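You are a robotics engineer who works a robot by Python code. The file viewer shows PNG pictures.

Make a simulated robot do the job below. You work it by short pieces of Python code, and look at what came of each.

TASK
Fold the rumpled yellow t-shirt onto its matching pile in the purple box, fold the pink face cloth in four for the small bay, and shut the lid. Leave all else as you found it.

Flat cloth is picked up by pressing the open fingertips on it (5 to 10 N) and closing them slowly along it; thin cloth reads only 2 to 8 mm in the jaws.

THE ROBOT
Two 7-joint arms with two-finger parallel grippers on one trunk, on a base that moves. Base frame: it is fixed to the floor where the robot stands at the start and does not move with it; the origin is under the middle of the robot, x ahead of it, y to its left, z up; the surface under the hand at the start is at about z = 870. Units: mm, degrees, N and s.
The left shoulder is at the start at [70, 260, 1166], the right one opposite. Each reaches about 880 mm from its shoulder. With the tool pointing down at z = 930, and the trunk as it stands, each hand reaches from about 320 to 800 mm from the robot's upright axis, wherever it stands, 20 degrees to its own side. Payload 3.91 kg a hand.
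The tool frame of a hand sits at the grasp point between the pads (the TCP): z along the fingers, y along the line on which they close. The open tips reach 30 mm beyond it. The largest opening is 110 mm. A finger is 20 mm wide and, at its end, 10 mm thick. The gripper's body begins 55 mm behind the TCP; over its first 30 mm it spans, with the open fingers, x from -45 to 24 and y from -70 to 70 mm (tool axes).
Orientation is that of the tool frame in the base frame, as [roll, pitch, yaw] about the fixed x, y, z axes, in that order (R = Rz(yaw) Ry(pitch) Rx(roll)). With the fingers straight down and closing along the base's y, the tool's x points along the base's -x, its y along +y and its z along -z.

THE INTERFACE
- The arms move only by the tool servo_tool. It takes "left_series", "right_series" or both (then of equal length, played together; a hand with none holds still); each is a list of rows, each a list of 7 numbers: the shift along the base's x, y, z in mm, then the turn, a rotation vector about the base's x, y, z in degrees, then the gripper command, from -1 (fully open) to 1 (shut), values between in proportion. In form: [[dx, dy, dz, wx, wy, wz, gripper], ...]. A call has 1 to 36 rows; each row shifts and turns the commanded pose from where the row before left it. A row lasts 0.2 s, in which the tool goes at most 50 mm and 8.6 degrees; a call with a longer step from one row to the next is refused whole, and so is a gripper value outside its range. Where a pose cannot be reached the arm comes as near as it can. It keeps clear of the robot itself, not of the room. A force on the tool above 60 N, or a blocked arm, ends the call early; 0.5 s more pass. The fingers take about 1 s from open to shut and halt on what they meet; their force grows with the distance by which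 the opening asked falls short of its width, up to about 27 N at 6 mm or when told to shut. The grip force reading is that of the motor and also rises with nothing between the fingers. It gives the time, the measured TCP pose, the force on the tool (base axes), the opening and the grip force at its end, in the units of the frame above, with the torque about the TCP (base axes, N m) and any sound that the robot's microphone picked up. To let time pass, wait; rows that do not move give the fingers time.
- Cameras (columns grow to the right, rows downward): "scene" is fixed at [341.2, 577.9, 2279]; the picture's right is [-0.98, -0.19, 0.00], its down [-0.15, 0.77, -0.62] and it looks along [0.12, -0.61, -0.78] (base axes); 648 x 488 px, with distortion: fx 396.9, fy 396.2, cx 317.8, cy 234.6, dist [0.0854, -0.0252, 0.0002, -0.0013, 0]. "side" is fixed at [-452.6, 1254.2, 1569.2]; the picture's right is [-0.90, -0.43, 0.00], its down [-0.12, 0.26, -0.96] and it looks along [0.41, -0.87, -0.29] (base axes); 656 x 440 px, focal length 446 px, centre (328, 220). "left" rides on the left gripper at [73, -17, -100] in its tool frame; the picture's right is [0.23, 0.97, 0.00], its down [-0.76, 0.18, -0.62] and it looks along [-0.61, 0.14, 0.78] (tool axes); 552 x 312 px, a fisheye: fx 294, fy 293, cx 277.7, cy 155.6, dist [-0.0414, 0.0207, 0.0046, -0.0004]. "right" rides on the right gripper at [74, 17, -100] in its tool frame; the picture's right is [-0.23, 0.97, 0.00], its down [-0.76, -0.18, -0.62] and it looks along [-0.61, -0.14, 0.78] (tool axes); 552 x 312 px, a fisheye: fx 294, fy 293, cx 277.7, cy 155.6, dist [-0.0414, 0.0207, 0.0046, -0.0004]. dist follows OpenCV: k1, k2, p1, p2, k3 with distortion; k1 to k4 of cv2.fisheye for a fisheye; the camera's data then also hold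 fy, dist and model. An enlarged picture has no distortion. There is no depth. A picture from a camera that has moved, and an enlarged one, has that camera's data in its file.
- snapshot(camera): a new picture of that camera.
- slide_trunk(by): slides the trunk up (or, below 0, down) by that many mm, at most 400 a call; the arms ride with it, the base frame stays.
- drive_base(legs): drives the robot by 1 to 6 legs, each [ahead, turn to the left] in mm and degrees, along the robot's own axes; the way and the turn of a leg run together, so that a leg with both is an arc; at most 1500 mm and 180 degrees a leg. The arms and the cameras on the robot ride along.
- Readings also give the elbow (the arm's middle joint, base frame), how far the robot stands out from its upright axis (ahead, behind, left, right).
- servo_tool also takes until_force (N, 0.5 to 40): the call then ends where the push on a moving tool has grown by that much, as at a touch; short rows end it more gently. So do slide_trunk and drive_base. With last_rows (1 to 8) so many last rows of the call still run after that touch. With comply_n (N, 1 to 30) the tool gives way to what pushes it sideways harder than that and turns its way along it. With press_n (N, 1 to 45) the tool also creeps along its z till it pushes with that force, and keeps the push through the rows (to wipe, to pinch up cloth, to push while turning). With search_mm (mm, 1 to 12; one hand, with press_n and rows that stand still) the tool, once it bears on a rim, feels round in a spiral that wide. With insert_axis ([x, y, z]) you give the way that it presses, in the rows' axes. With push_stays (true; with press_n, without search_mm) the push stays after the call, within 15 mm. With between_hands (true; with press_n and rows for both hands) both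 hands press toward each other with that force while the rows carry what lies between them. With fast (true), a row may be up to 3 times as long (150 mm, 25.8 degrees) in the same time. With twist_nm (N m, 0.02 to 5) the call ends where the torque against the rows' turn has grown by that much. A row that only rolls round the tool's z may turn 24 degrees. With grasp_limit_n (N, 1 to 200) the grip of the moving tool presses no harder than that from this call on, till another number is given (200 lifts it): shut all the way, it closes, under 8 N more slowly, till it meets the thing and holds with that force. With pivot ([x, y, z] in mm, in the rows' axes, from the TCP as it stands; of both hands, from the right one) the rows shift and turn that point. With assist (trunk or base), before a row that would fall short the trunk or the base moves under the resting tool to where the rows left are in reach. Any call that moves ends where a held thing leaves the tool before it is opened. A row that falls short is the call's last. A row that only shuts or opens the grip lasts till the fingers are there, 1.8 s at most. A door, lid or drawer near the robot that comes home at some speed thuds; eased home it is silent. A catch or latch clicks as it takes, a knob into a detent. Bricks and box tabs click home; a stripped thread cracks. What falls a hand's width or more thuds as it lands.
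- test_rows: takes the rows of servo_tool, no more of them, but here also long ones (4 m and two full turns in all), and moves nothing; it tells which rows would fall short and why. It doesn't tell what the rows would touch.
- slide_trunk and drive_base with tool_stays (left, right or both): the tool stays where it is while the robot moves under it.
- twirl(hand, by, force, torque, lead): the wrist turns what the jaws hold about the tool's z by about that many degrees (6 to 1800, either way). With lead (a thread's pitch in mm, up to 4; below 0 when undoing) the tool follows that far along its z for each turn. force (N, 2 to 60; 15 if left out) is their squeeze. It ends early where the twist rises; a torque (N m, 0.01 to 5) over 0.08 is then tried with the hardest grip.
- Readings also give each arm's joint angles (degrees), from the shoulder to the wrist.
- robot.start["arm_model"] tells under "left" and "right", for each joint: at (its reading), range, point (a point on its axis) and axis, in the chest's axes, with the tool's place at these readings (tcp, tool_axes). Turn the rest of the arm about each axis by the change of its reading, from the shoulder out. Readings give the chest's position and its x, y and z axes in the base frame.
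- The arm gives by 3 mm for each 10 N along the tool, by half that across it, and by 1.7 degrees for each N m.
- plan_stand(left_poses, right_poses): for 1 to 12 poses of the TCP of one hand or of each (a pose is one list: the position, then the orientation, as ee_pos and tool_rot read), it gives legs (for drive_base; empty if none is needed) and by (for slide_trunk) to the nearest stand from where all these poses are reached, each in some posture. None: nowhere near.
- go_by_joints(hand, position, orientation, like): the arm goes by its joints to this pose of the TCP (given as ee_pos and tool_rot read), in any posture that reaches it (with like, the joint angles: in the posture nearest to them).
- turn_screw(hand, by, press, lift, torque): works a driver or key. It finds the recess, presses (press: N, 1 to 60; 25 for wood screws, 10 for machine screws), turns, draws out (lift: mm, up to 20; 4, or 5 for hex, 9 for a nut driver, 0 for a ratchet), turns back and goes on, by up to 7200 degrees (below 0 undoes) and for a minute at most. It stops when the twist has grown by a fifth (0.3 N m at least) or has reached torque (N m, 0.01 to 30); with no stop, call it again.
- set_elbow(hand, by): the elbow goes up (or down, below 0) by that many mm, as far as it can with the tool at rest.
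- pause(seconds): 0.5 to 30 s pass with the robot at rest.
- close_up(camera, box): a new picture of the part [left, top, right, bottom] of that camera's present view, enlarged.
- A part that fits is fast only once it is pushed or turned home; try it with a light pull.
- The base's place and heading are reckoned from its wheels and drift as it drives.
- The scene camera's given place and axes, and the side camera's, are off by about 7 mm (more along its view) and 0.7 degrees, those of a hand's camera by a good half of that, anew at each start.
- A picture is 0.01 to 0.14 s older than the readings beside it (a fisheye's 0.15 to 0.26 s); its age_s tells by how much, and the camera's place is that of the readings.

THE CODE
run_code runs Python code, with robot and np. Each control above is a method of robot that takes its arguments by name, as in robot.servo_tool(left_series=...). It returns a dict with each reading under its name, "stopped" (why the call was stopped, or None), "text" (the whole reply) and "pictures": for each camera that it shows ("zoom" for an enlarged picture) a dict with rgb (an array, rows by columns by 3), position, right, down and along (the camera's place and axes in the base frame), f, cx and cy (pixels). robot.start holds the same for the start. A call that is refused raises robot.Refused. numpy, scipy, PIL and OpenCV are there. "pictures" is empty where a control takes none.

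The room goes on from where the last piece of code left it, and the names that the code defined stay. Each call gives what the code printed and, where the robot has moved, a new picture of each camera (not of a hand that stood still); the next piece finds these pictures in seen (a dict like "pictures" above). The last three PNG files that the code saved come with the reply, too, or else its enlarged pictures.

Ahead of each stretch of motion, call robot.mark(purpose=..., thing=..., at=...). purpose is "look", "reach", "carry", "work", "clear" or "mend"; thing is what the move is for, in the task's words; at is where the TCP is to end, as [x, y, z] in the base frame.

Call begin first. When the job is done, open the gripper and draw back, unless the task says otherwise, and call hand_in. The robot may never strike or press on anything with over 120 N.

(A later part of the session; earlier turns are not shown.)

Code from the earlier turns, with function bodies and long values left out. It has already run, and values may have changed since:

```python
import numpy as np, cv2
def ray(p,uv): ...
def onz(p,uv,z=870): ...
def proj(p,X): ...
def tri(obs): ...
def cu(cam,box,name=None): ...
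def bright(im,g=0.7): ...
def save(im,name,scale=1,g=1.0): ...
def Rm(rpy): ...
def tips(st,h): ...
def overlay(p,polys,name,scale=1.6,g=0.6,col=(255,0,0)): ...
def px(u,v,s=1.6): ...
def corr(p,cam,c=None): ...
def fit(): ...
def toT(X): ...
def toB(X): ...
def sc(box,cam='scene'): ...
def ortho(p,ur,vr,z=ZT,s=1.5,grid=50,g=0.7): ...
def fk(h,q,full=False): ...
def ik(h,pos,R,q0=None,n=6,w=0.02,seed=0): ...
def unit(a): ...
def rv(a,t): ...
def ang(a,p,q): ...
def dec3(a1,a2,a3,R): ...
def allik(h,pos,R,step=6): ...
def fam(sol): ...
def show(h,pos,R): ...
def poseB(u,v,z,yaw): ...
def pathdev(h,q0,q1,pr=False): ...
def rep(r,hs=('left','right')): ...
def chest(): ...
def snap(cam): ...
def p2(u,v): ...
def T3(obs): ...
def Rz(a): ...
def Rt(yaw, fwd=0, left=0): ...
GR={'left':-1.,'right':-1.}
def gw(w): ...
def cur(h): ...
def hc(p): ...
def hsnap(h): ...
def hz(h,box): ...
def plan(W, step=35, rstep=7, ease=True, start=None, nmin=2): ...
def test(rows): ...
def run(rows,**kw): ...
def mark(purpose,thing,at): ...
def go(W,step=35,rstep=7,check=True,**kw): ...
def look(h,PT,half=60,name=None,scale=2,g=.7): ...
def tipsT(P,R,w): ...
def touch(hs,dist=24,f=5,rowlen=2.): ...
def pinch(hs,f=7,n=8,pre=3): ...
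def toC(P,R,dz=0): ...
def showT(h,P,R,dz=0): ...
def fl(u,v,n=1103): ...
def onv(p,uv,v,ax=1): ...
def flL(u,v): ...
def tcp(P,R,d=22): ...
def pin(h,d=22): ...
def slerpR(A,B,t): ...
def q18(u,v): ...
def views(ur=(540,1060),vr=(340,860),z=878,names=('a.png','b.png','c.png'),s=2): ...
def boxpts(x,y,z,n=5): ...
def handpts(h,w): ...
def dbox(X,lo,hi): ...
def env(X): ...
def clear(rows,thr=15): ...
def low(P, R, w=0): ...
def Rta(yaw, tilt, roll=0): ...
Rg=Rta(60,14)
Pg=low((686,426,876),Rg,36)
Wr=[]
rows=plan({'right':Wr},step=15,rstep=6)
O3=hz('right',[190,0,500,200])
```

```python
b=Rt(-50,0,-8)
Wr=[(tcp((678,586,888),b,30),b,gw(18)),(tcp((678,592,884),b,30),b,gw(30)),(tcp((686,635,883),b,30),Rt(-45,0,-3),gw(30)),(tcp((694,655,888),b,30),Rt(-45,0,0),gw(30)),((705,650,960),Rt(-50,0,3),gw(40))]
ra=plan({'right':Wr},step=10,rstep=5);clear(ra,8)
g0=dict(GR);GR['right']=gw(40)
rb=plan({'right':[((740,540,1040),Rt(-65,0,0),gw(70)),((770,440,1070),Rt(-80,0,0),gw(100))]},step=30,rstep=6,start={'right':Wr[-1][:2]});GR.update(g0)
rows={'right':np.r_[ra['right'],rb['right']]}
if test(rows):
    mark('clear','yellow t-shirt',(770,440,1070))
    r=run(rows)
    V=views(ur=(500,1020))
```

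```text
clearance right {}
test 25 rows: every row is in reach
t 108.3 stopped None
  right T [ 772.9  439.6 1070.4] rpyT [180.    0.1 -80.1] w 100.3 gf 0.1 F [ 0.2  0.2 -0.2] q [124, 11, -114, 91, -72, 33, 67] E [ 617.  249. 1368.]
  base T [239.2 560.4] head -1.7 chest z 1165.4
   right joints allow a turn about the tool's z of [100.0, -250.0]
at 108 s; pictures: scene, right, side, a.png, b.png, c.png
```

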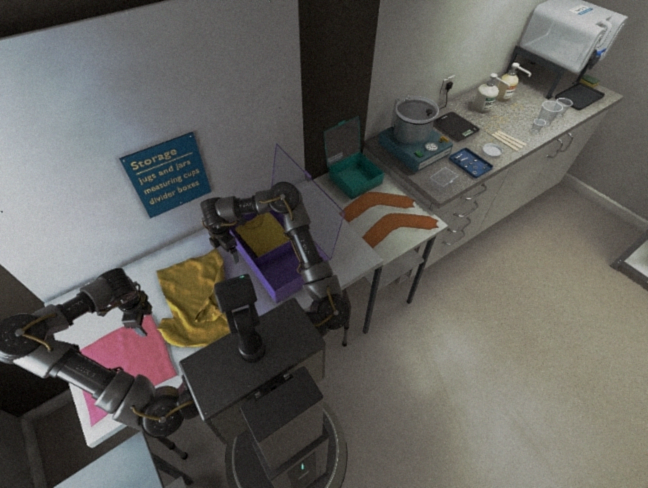

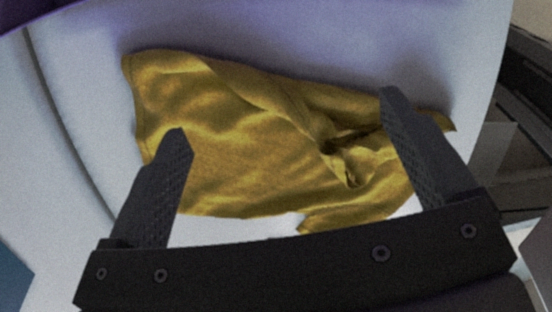

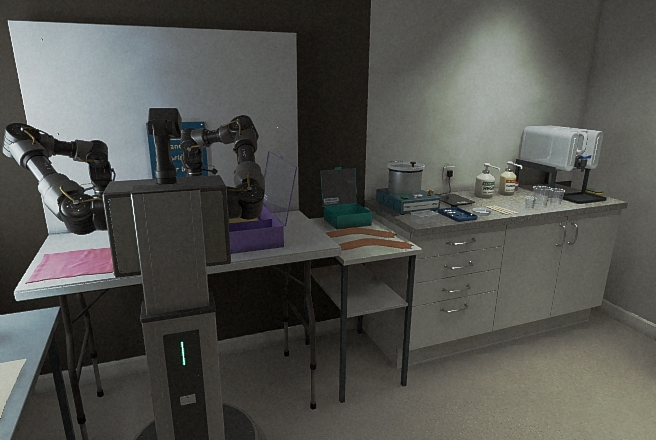

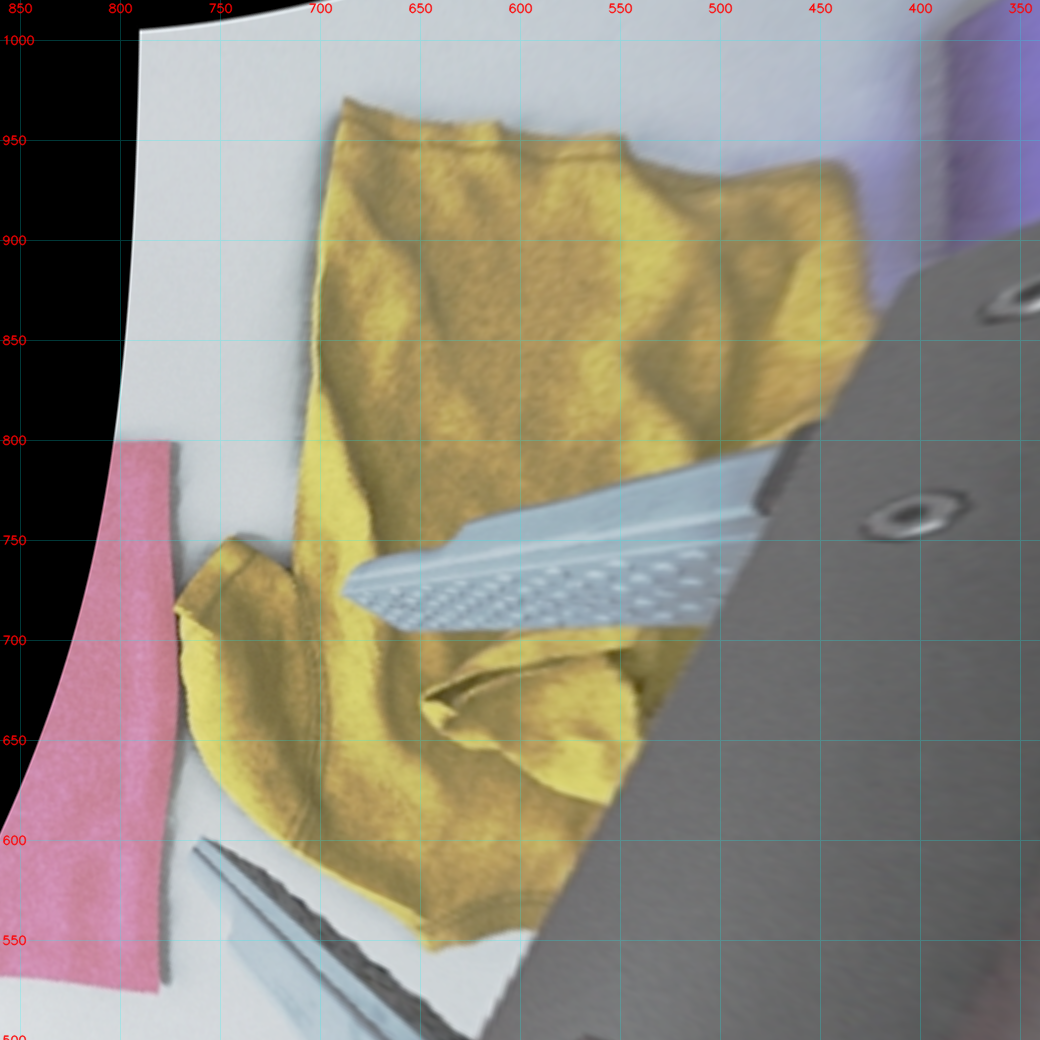

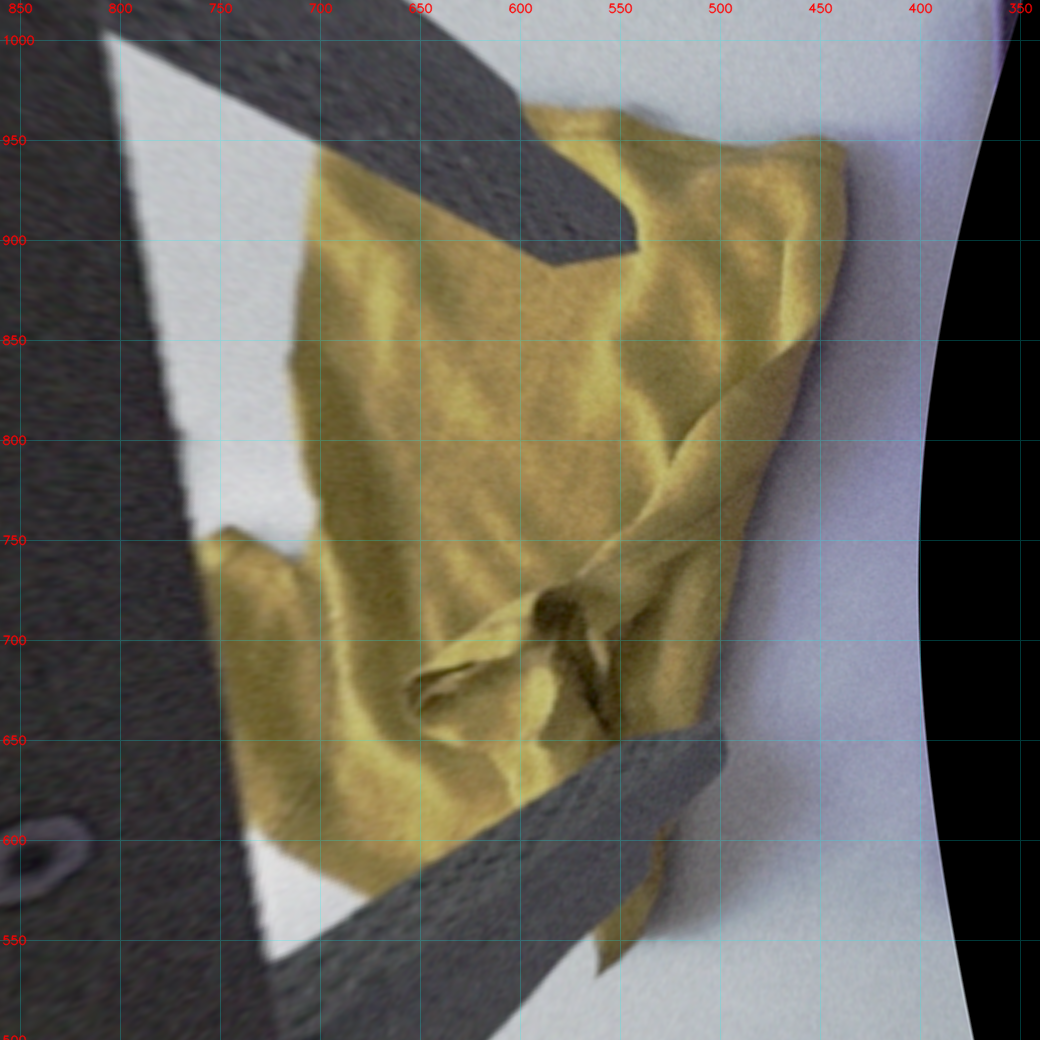

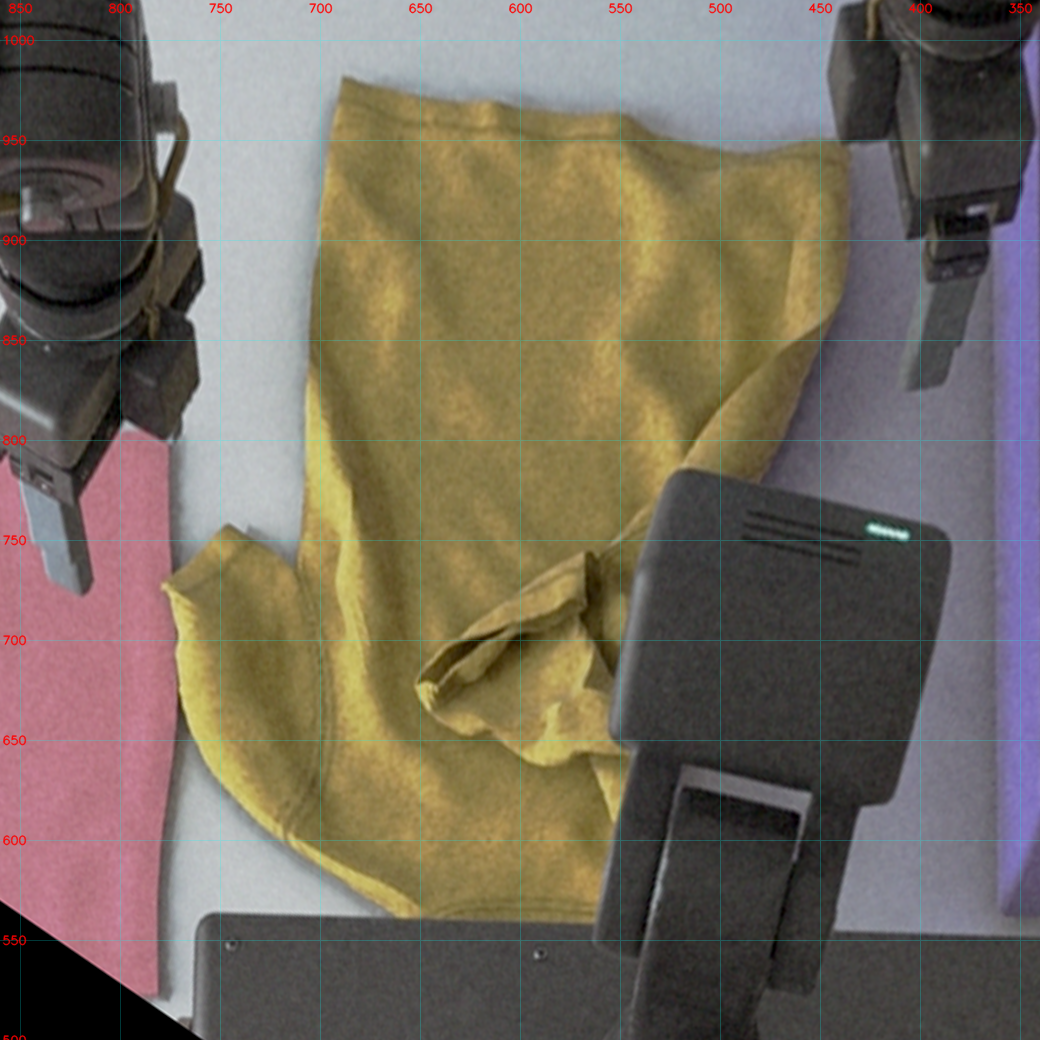

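```python
O6=hz('right',[280,70,470,215]);save(O6['rgb'],'a.png',2,.55)
O7=look('scene',(680,590,885),22,'b.png',1.8)
O8=look('left',(690,700,880),110,'c.png',g=.8)
```

```text
at 108 s; pictures: a.png, b.png, c.png
```

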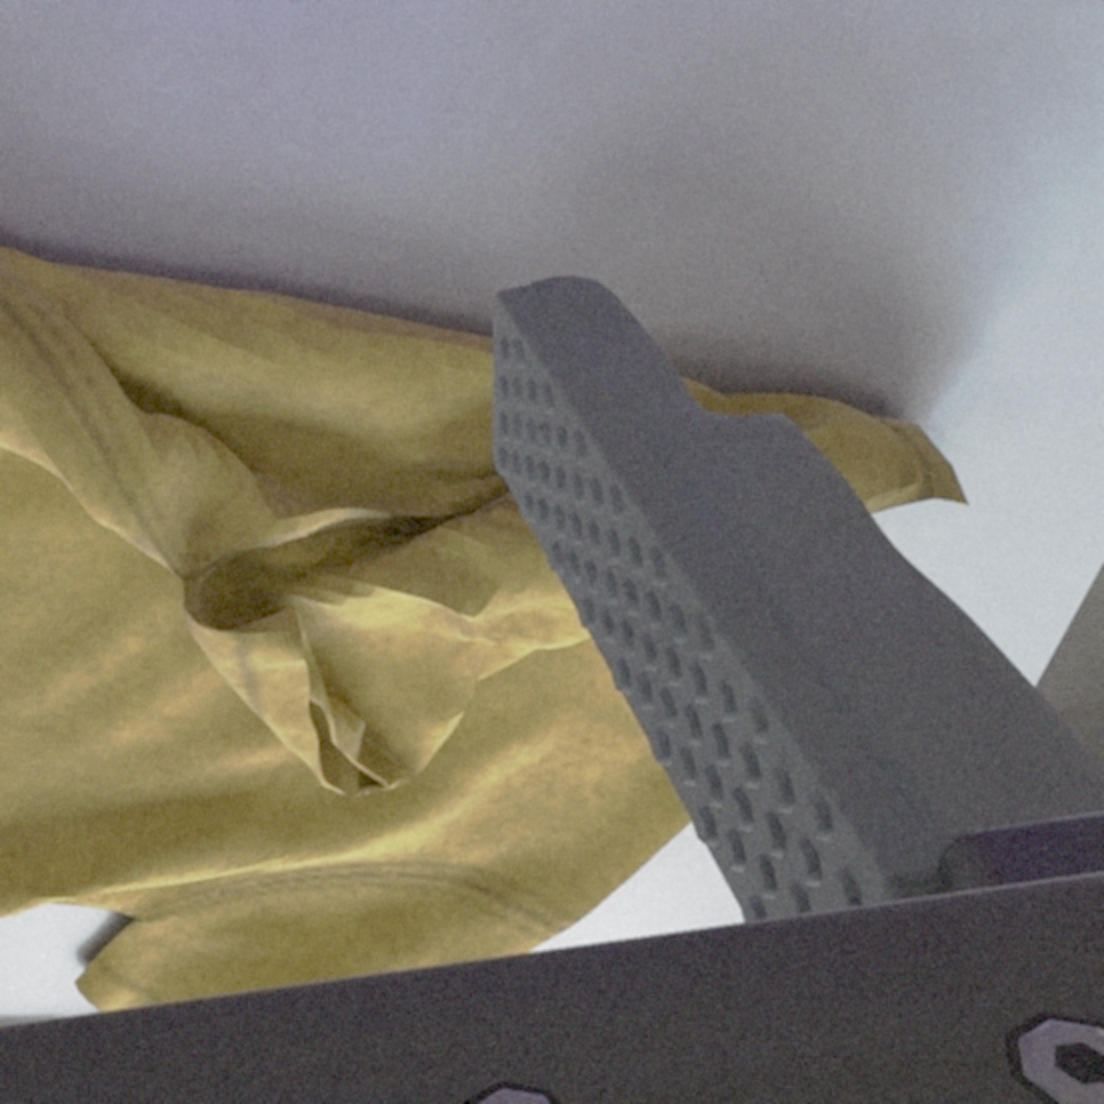

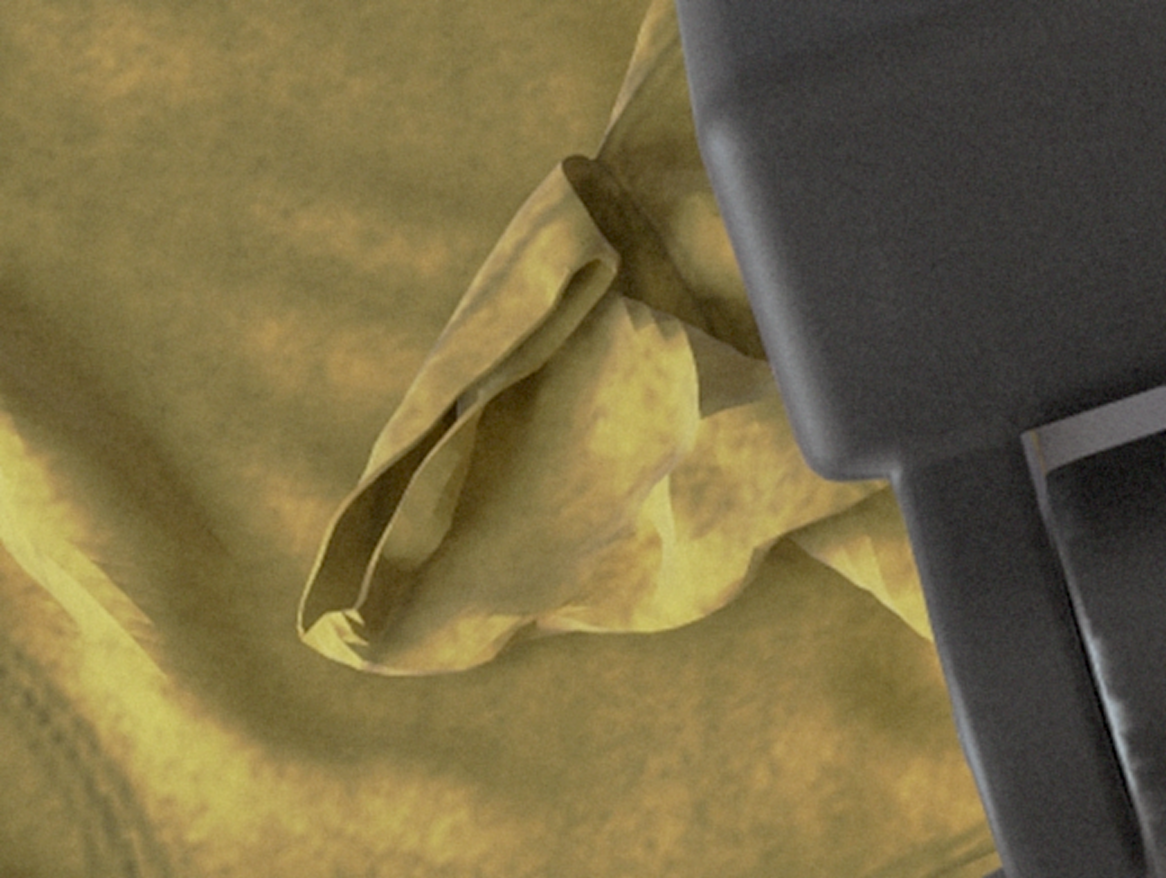

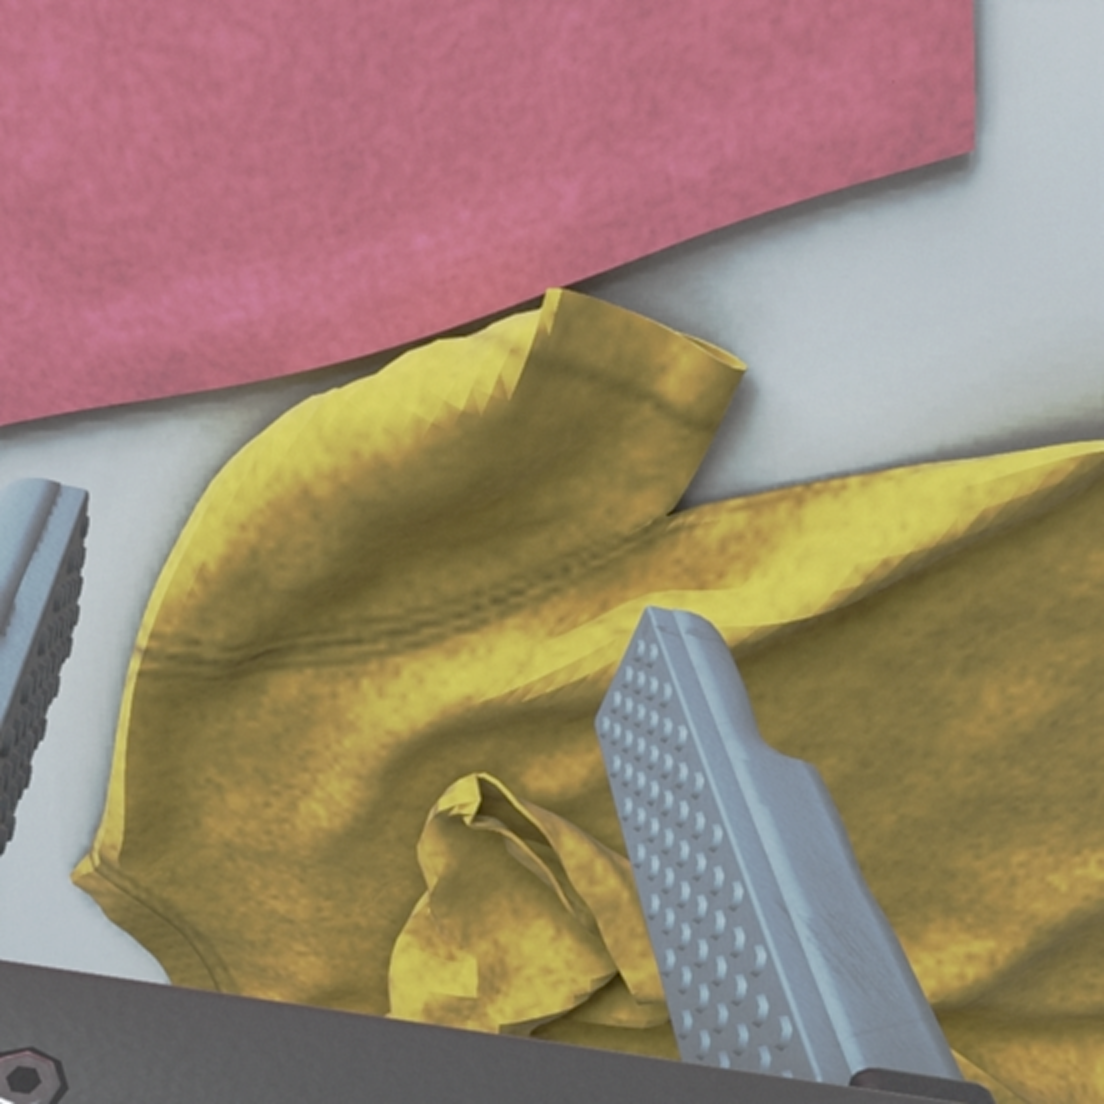

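```python
a=Rt(38,0,-6)
W1=[(low((672,610,950),a,26),a,gw(26)),(low((672,591,886),a,26),a,gw(26))]
W2=[(low((700,613,881),a,26),a,gw(26)),(low((742,647,881),a,26),a,gw(26))]
a2=Rt(8,0,-10)
W3=[(low((742,670,920),a,30),Rt(30,0,-8),gw(30)),(low((695,760,935),a2,40),a2,gw(40))]
g0=dict(GR)
ra=plan({'left':W1},step=26);clear(ra,8);GR['left']=gw(26)
rb=plan({'left':W2},step=11,start={'left':W1[-1][:2]});clear(rb,8)
rc=plan({'left':W3},step=24,start={'left':W2[-1][:2]});GR.update(g0)
rows={'left':np.r_[ra['left'],rb['left'],rc['left']]}
if test(rows):
    mark('work','yellow t-shirt',W2[-1][0])
    r=run({'left':np.r_[ra['left'],rb['left']]})
    mark('reach','yellow t-shirt',W3[-1][0])
    r=run(rc)
    O9=look('left',(690,760,885),80)
    PgL=low((690,760,879),a2,40)
    overlay(O9,tipsT(PgL,a2,40),'a.png',2,.8)
    O7=look('scene',(680,590,885),26,'b.png',1.8)
    O6=hz('right',[280,70,470,215]);save(O6['rgb'],'c.png',2,.55)
```

```text
clearance left {}
 clearance left {}
test 30 rows: every row is in reach
t 113.0 stopped None
  left T [744.5 650.  913.1] rpyT [175.1   3.5  37.7] w 25.9 gf 0.1 F [ 0.1 -0.   0.1] q [109, 15, -119, 105, -57, 12, 39] E [ 674.  884. 1275.]
  base T [239.2 560.4] head -1.7 chest z 1166.3
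   left joints allow a turn about the tool's z of [220.0, -140.0]
t 115.0 stopped None
  left T [697.3 765.7 970.4] rpyT [169.7   1.4   8.1] w 38.9 gf 0.1 F [-0.2 -0.1 -0.2] q [122, 36, -123, 123, -55, 14, 5] E [ 602. 1016. 1318.]
  base T [239.2 560.4] head -1.7 chest z 1165.7
   left joints allow a turn about the tool's z of [180.0, -170.0]
at 115 s; pictures: scene, left, side, a.png, b.png, c.png
```

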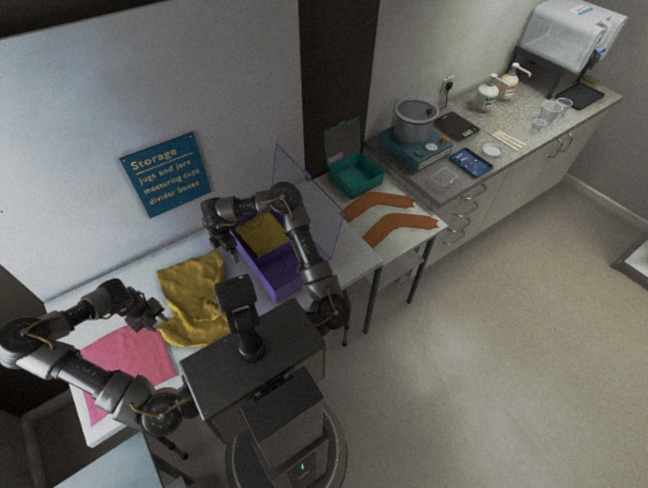

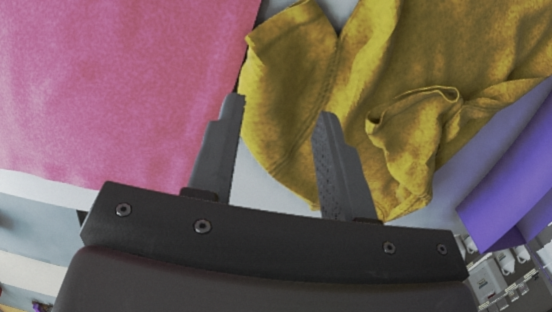

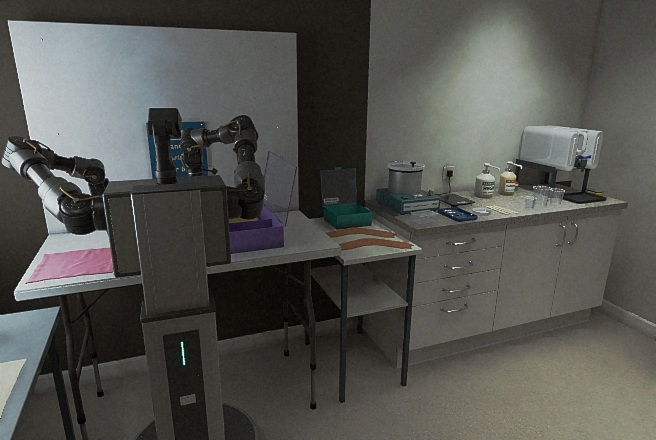

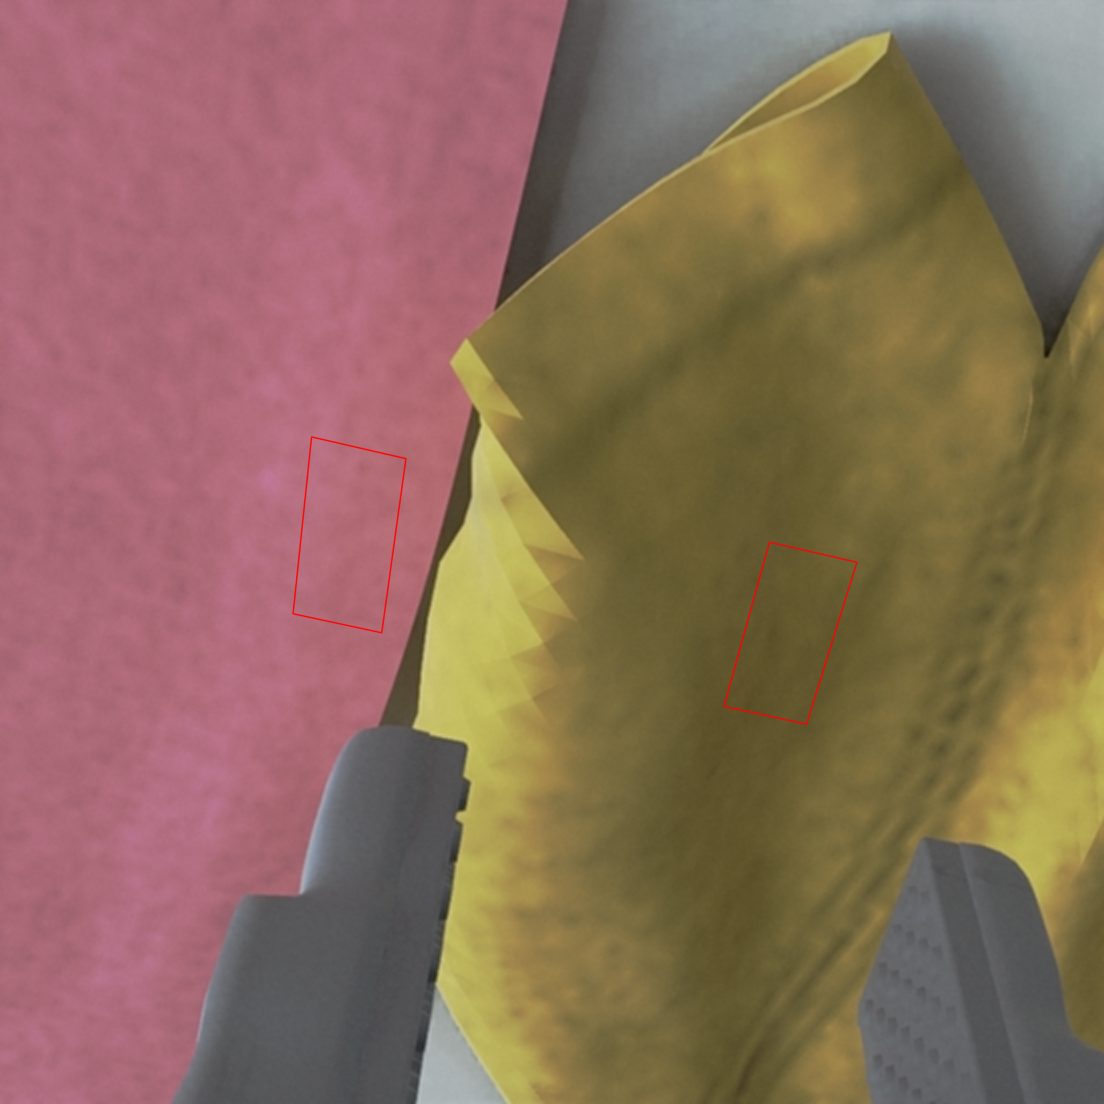

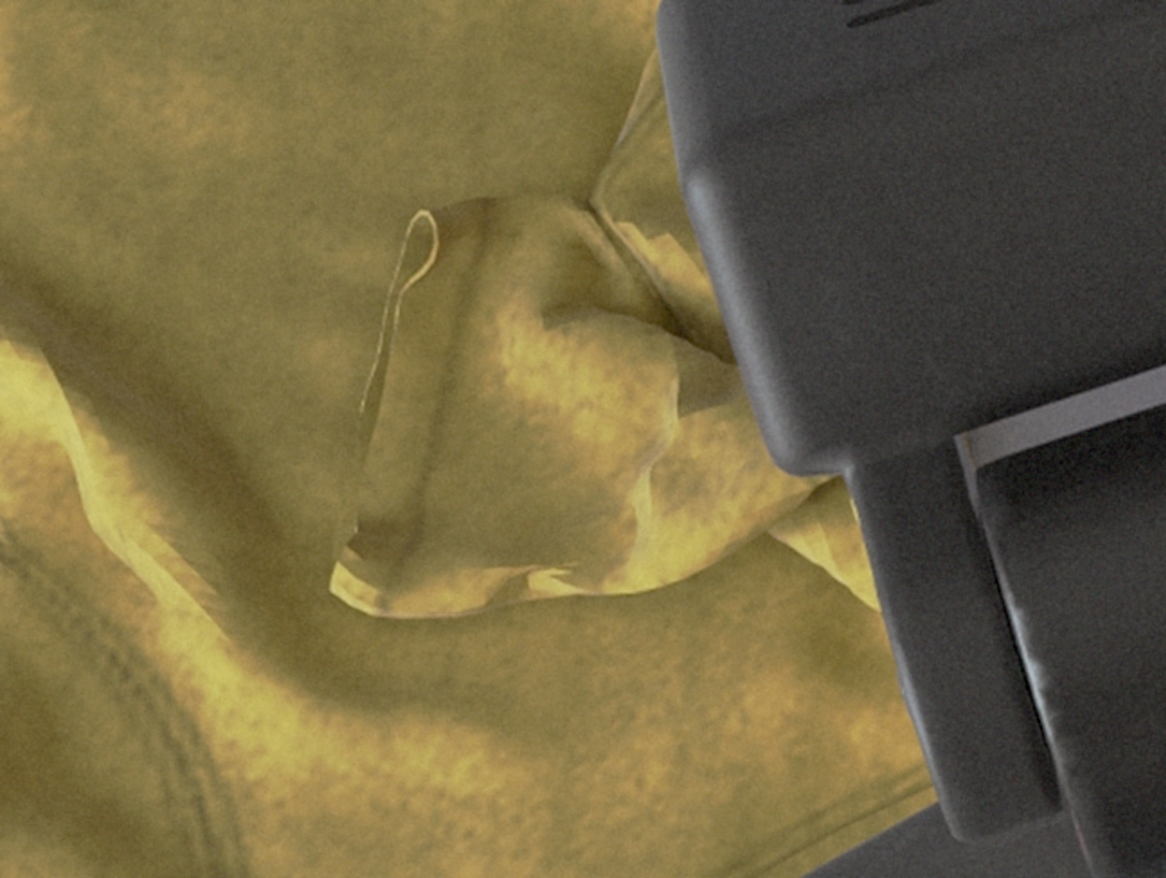

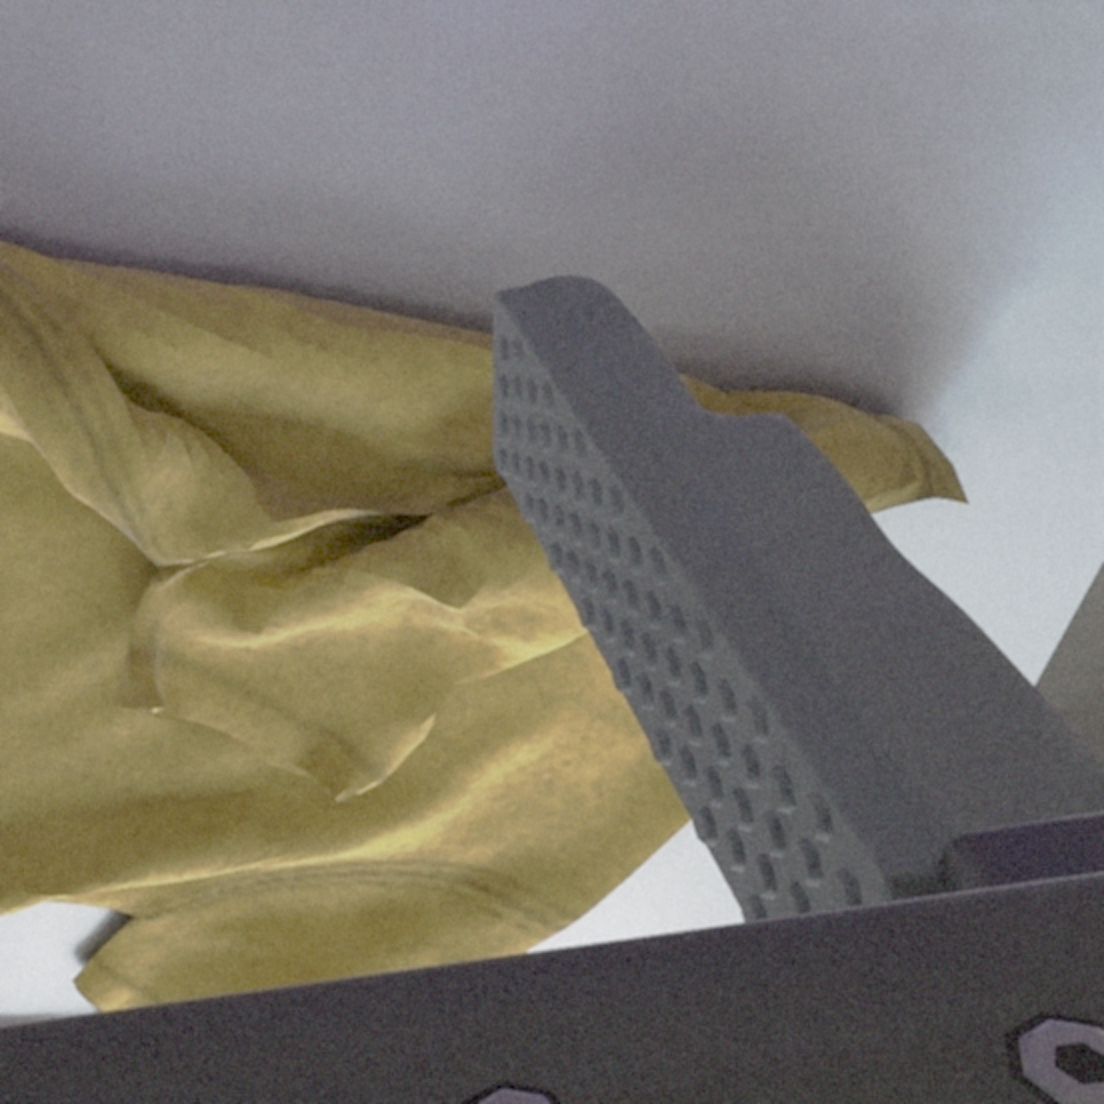

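```python
O10=look('left',(610,560,890),70,'c.png',g=.8)
a2=Rt(8,0,-8);PgL=low((690,761,878),a2,38)
mark('reach','yellow t-shirt',PgL)
r=go({'left':[(PgL,a2,gw(38))]},step=16)
mark('work','yellow t-shirt',PgL)
def shut(hs,n=6,d=(0,0,0)):
    return run({h:np.array([list(toB(np.array(d)/n))+[0,0,0,g] for g in np.linspace(GR[h],1,n+1)[1:]]+[[0,0,0,0,0,0,1]]*2) for h in hs})
r=shut(['left'],d=(0,-2,-2))
O9=look('left',(690,760,885),80,'a.png',g=.8)
O7=look('scene',(690,750,885),22,'b.png',1.8)
```

```text
test 6 rows: every row is in reach
t 116.6 stopped None
  left T [692.8 764.4 911.2] rpyT [172.3   1.1   7.6] w 38.9 gf 0.0 F [-0.3  0.   0.1] q [114, 34, -125, 123, -54, 6, 4] E [ 628. 1001. 1282.]
  base T [239.2 560.4] head -1.7 chest z 1165.7
   left joints allow a turn about the tool's z of [170.0, -170.0]
t 120.4 stopped None
  left T [692.9 762.6 909.9] rpyT [172.3   1.2   7.6] w 2.6 gf 27.4 F [ 0.1 -0.1  0. ] q [114, 34, -125, 122, -54, 6, 4] E [ 629. 1000. 1281.]
  base T [239.2 560.4] head -1.7 chest z 1165.7
   left_mean force [-0.02, -0.02, 0.17]
   right_mean force [0.15, -0.42, -0.56]
   left joints allow a turn about the tool's z of [180.0, -170.0]
at 120 s; pictures: scene, left, side, c.png, a.png, b.png
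```

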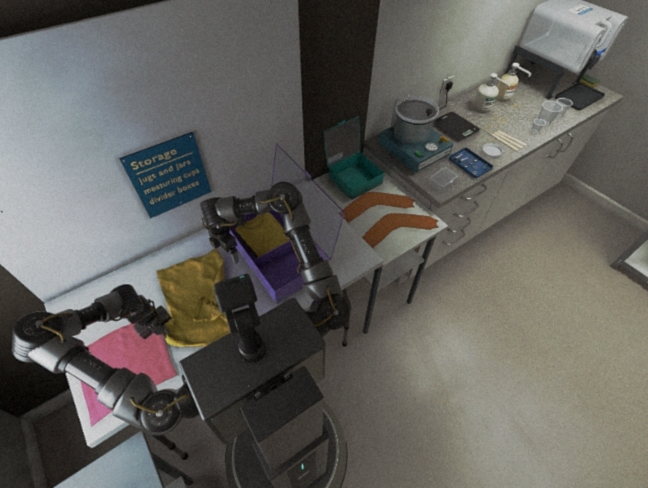

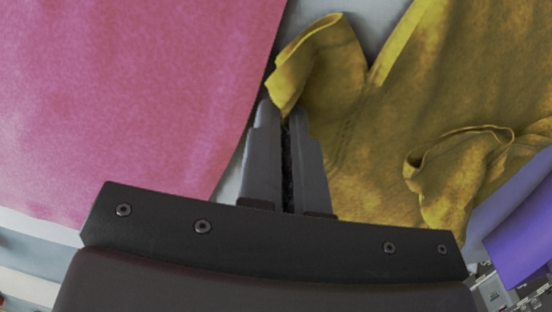

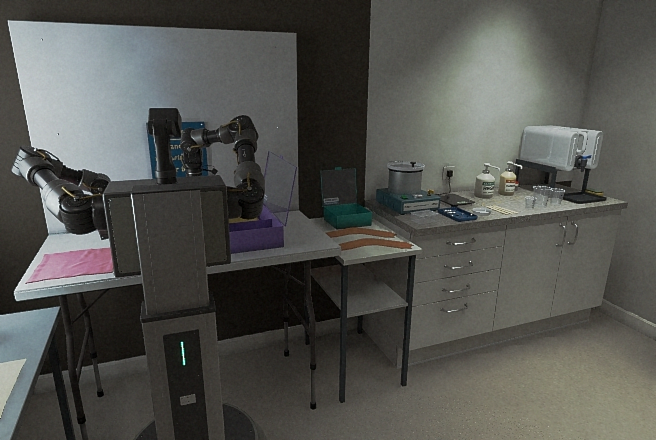

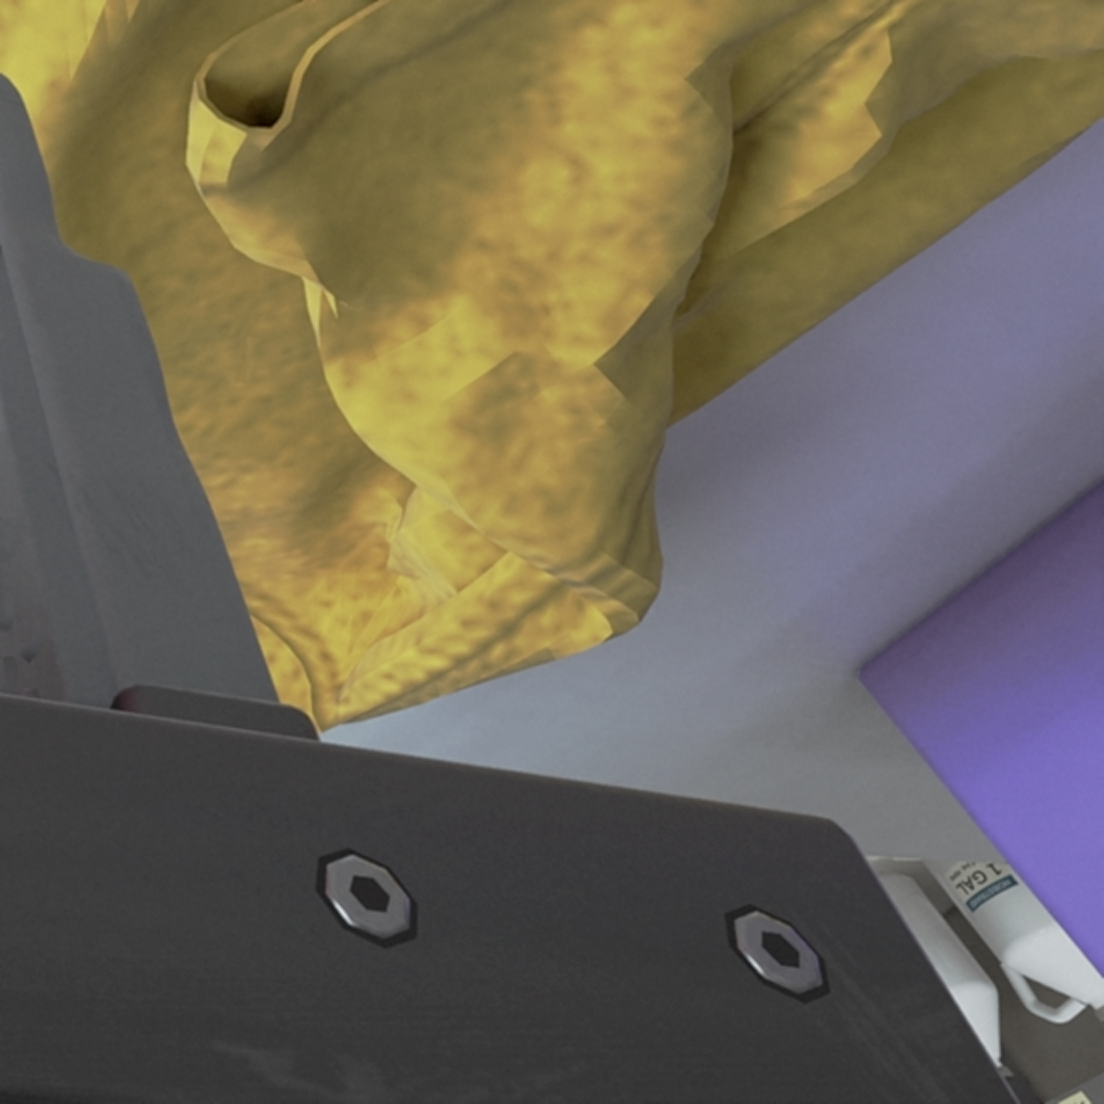

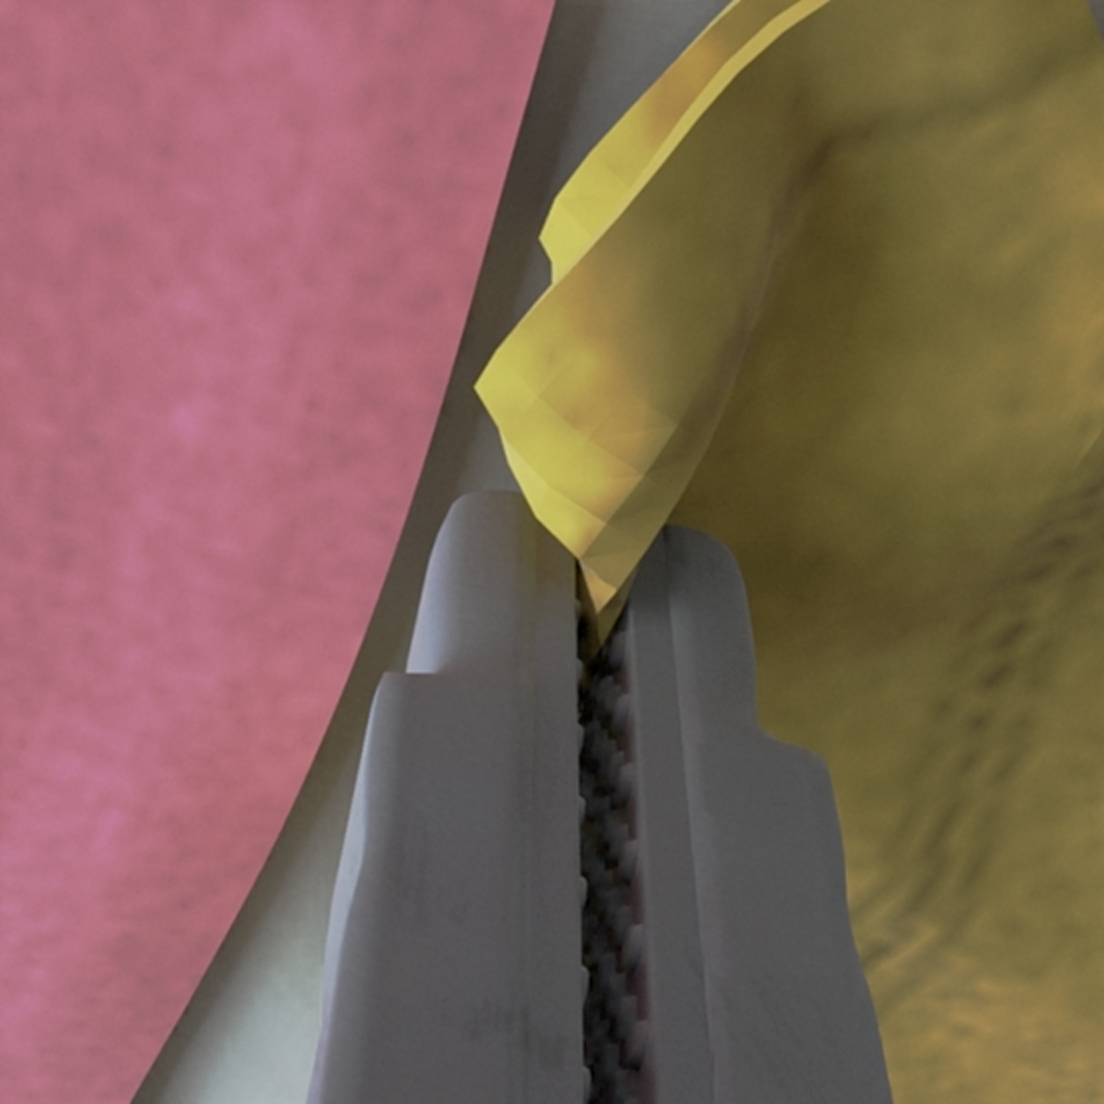

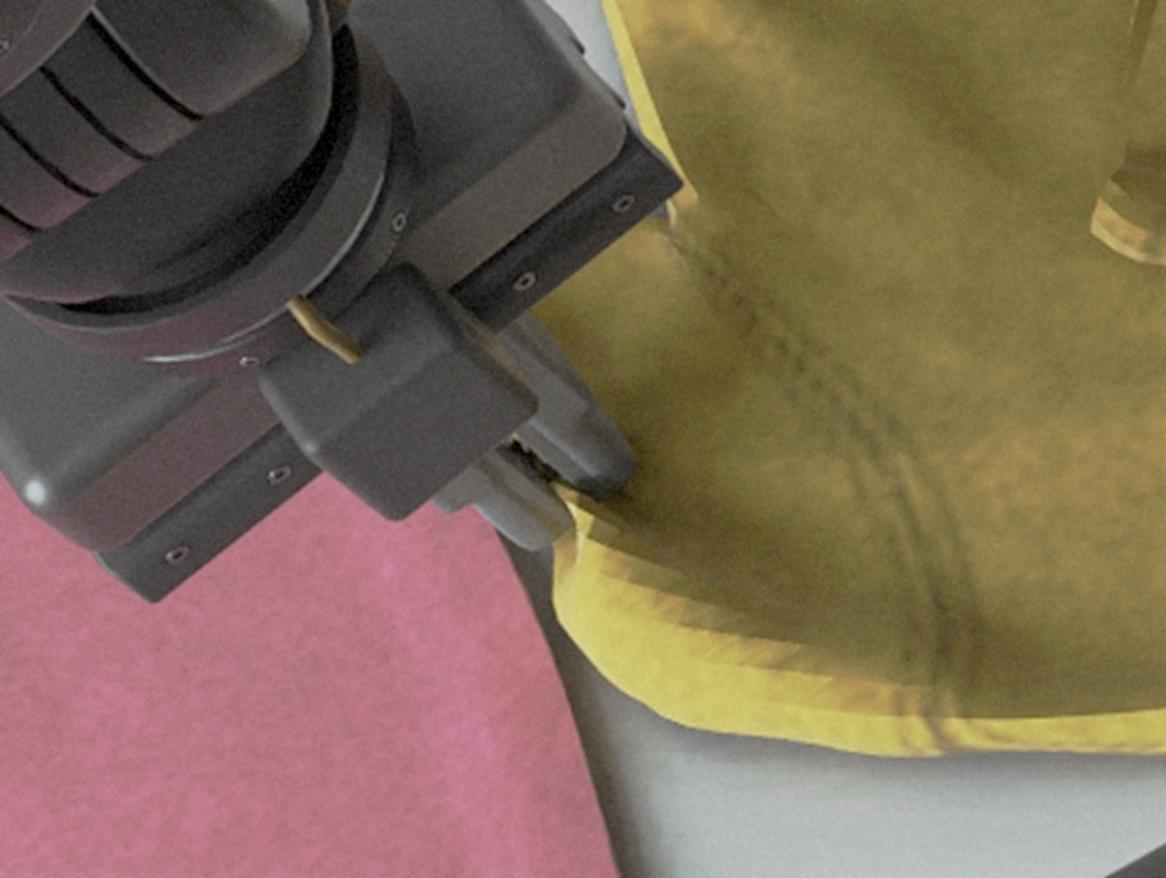

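```python
Wl=[]
for p,yaw,lr in [((687,748,920),8,-8),((682,700,955),4,-2),((675,640,945),0,6),((670,598,903),-4,14)]:
    b=Rt(yaw,0,lr);Wl.append((tcp(p,b,30),b,1))
pr,Rr=cur('right')
Wr=[((800,435,1068),Rt(-80,3,0),None),((830,430,1065),Rt(-82,6,0),None),((855,425,1062),Rt(-85,9,0),None),((870,420,1060),Rt(-90,10,0),None)]
rows=plan({'left':Wl,'right':Wr},step=14,rstep=5);clear(rows,8)
if test(rows):
    mark('work','yellow t-shirt',Wl[-1][0])
    r=run(rows)
    V=views(ur=(500,1020))
```

```text
clearance left {}
 clearance right {}
test 19 rows: every row is in reach
t 124.7 stopped None
  left T [671.8 591.1 932. ] rpyT [-165.8    0.8   -3.9] w 2.6 gf 26.9 F [-0.2  0.4  0.2] q [117, -8, -120, 106, -64, 22, 16] E [ 649.  729. 1321.]
  right T [ 872.9  420.3 1059.7] rpyT [-170.2   -0.2  -90.2] w 100.3 gf 0.0 F [ 0.1  0.3 -0.1] q [120, 7, -121, 73, -68, 28, 65] E [ 635.  271. 1344.]
  base T [239.2 560.4] head -1.7 chest z 1165.1
   left joints allow a turn about the tool's z of [190.0, -160.0]
   right joints allow a turn about the tool's z of [110.0, -250.0]
at 125 s; pictures: scene, right, left, side, a.png, b.png, c.png
```

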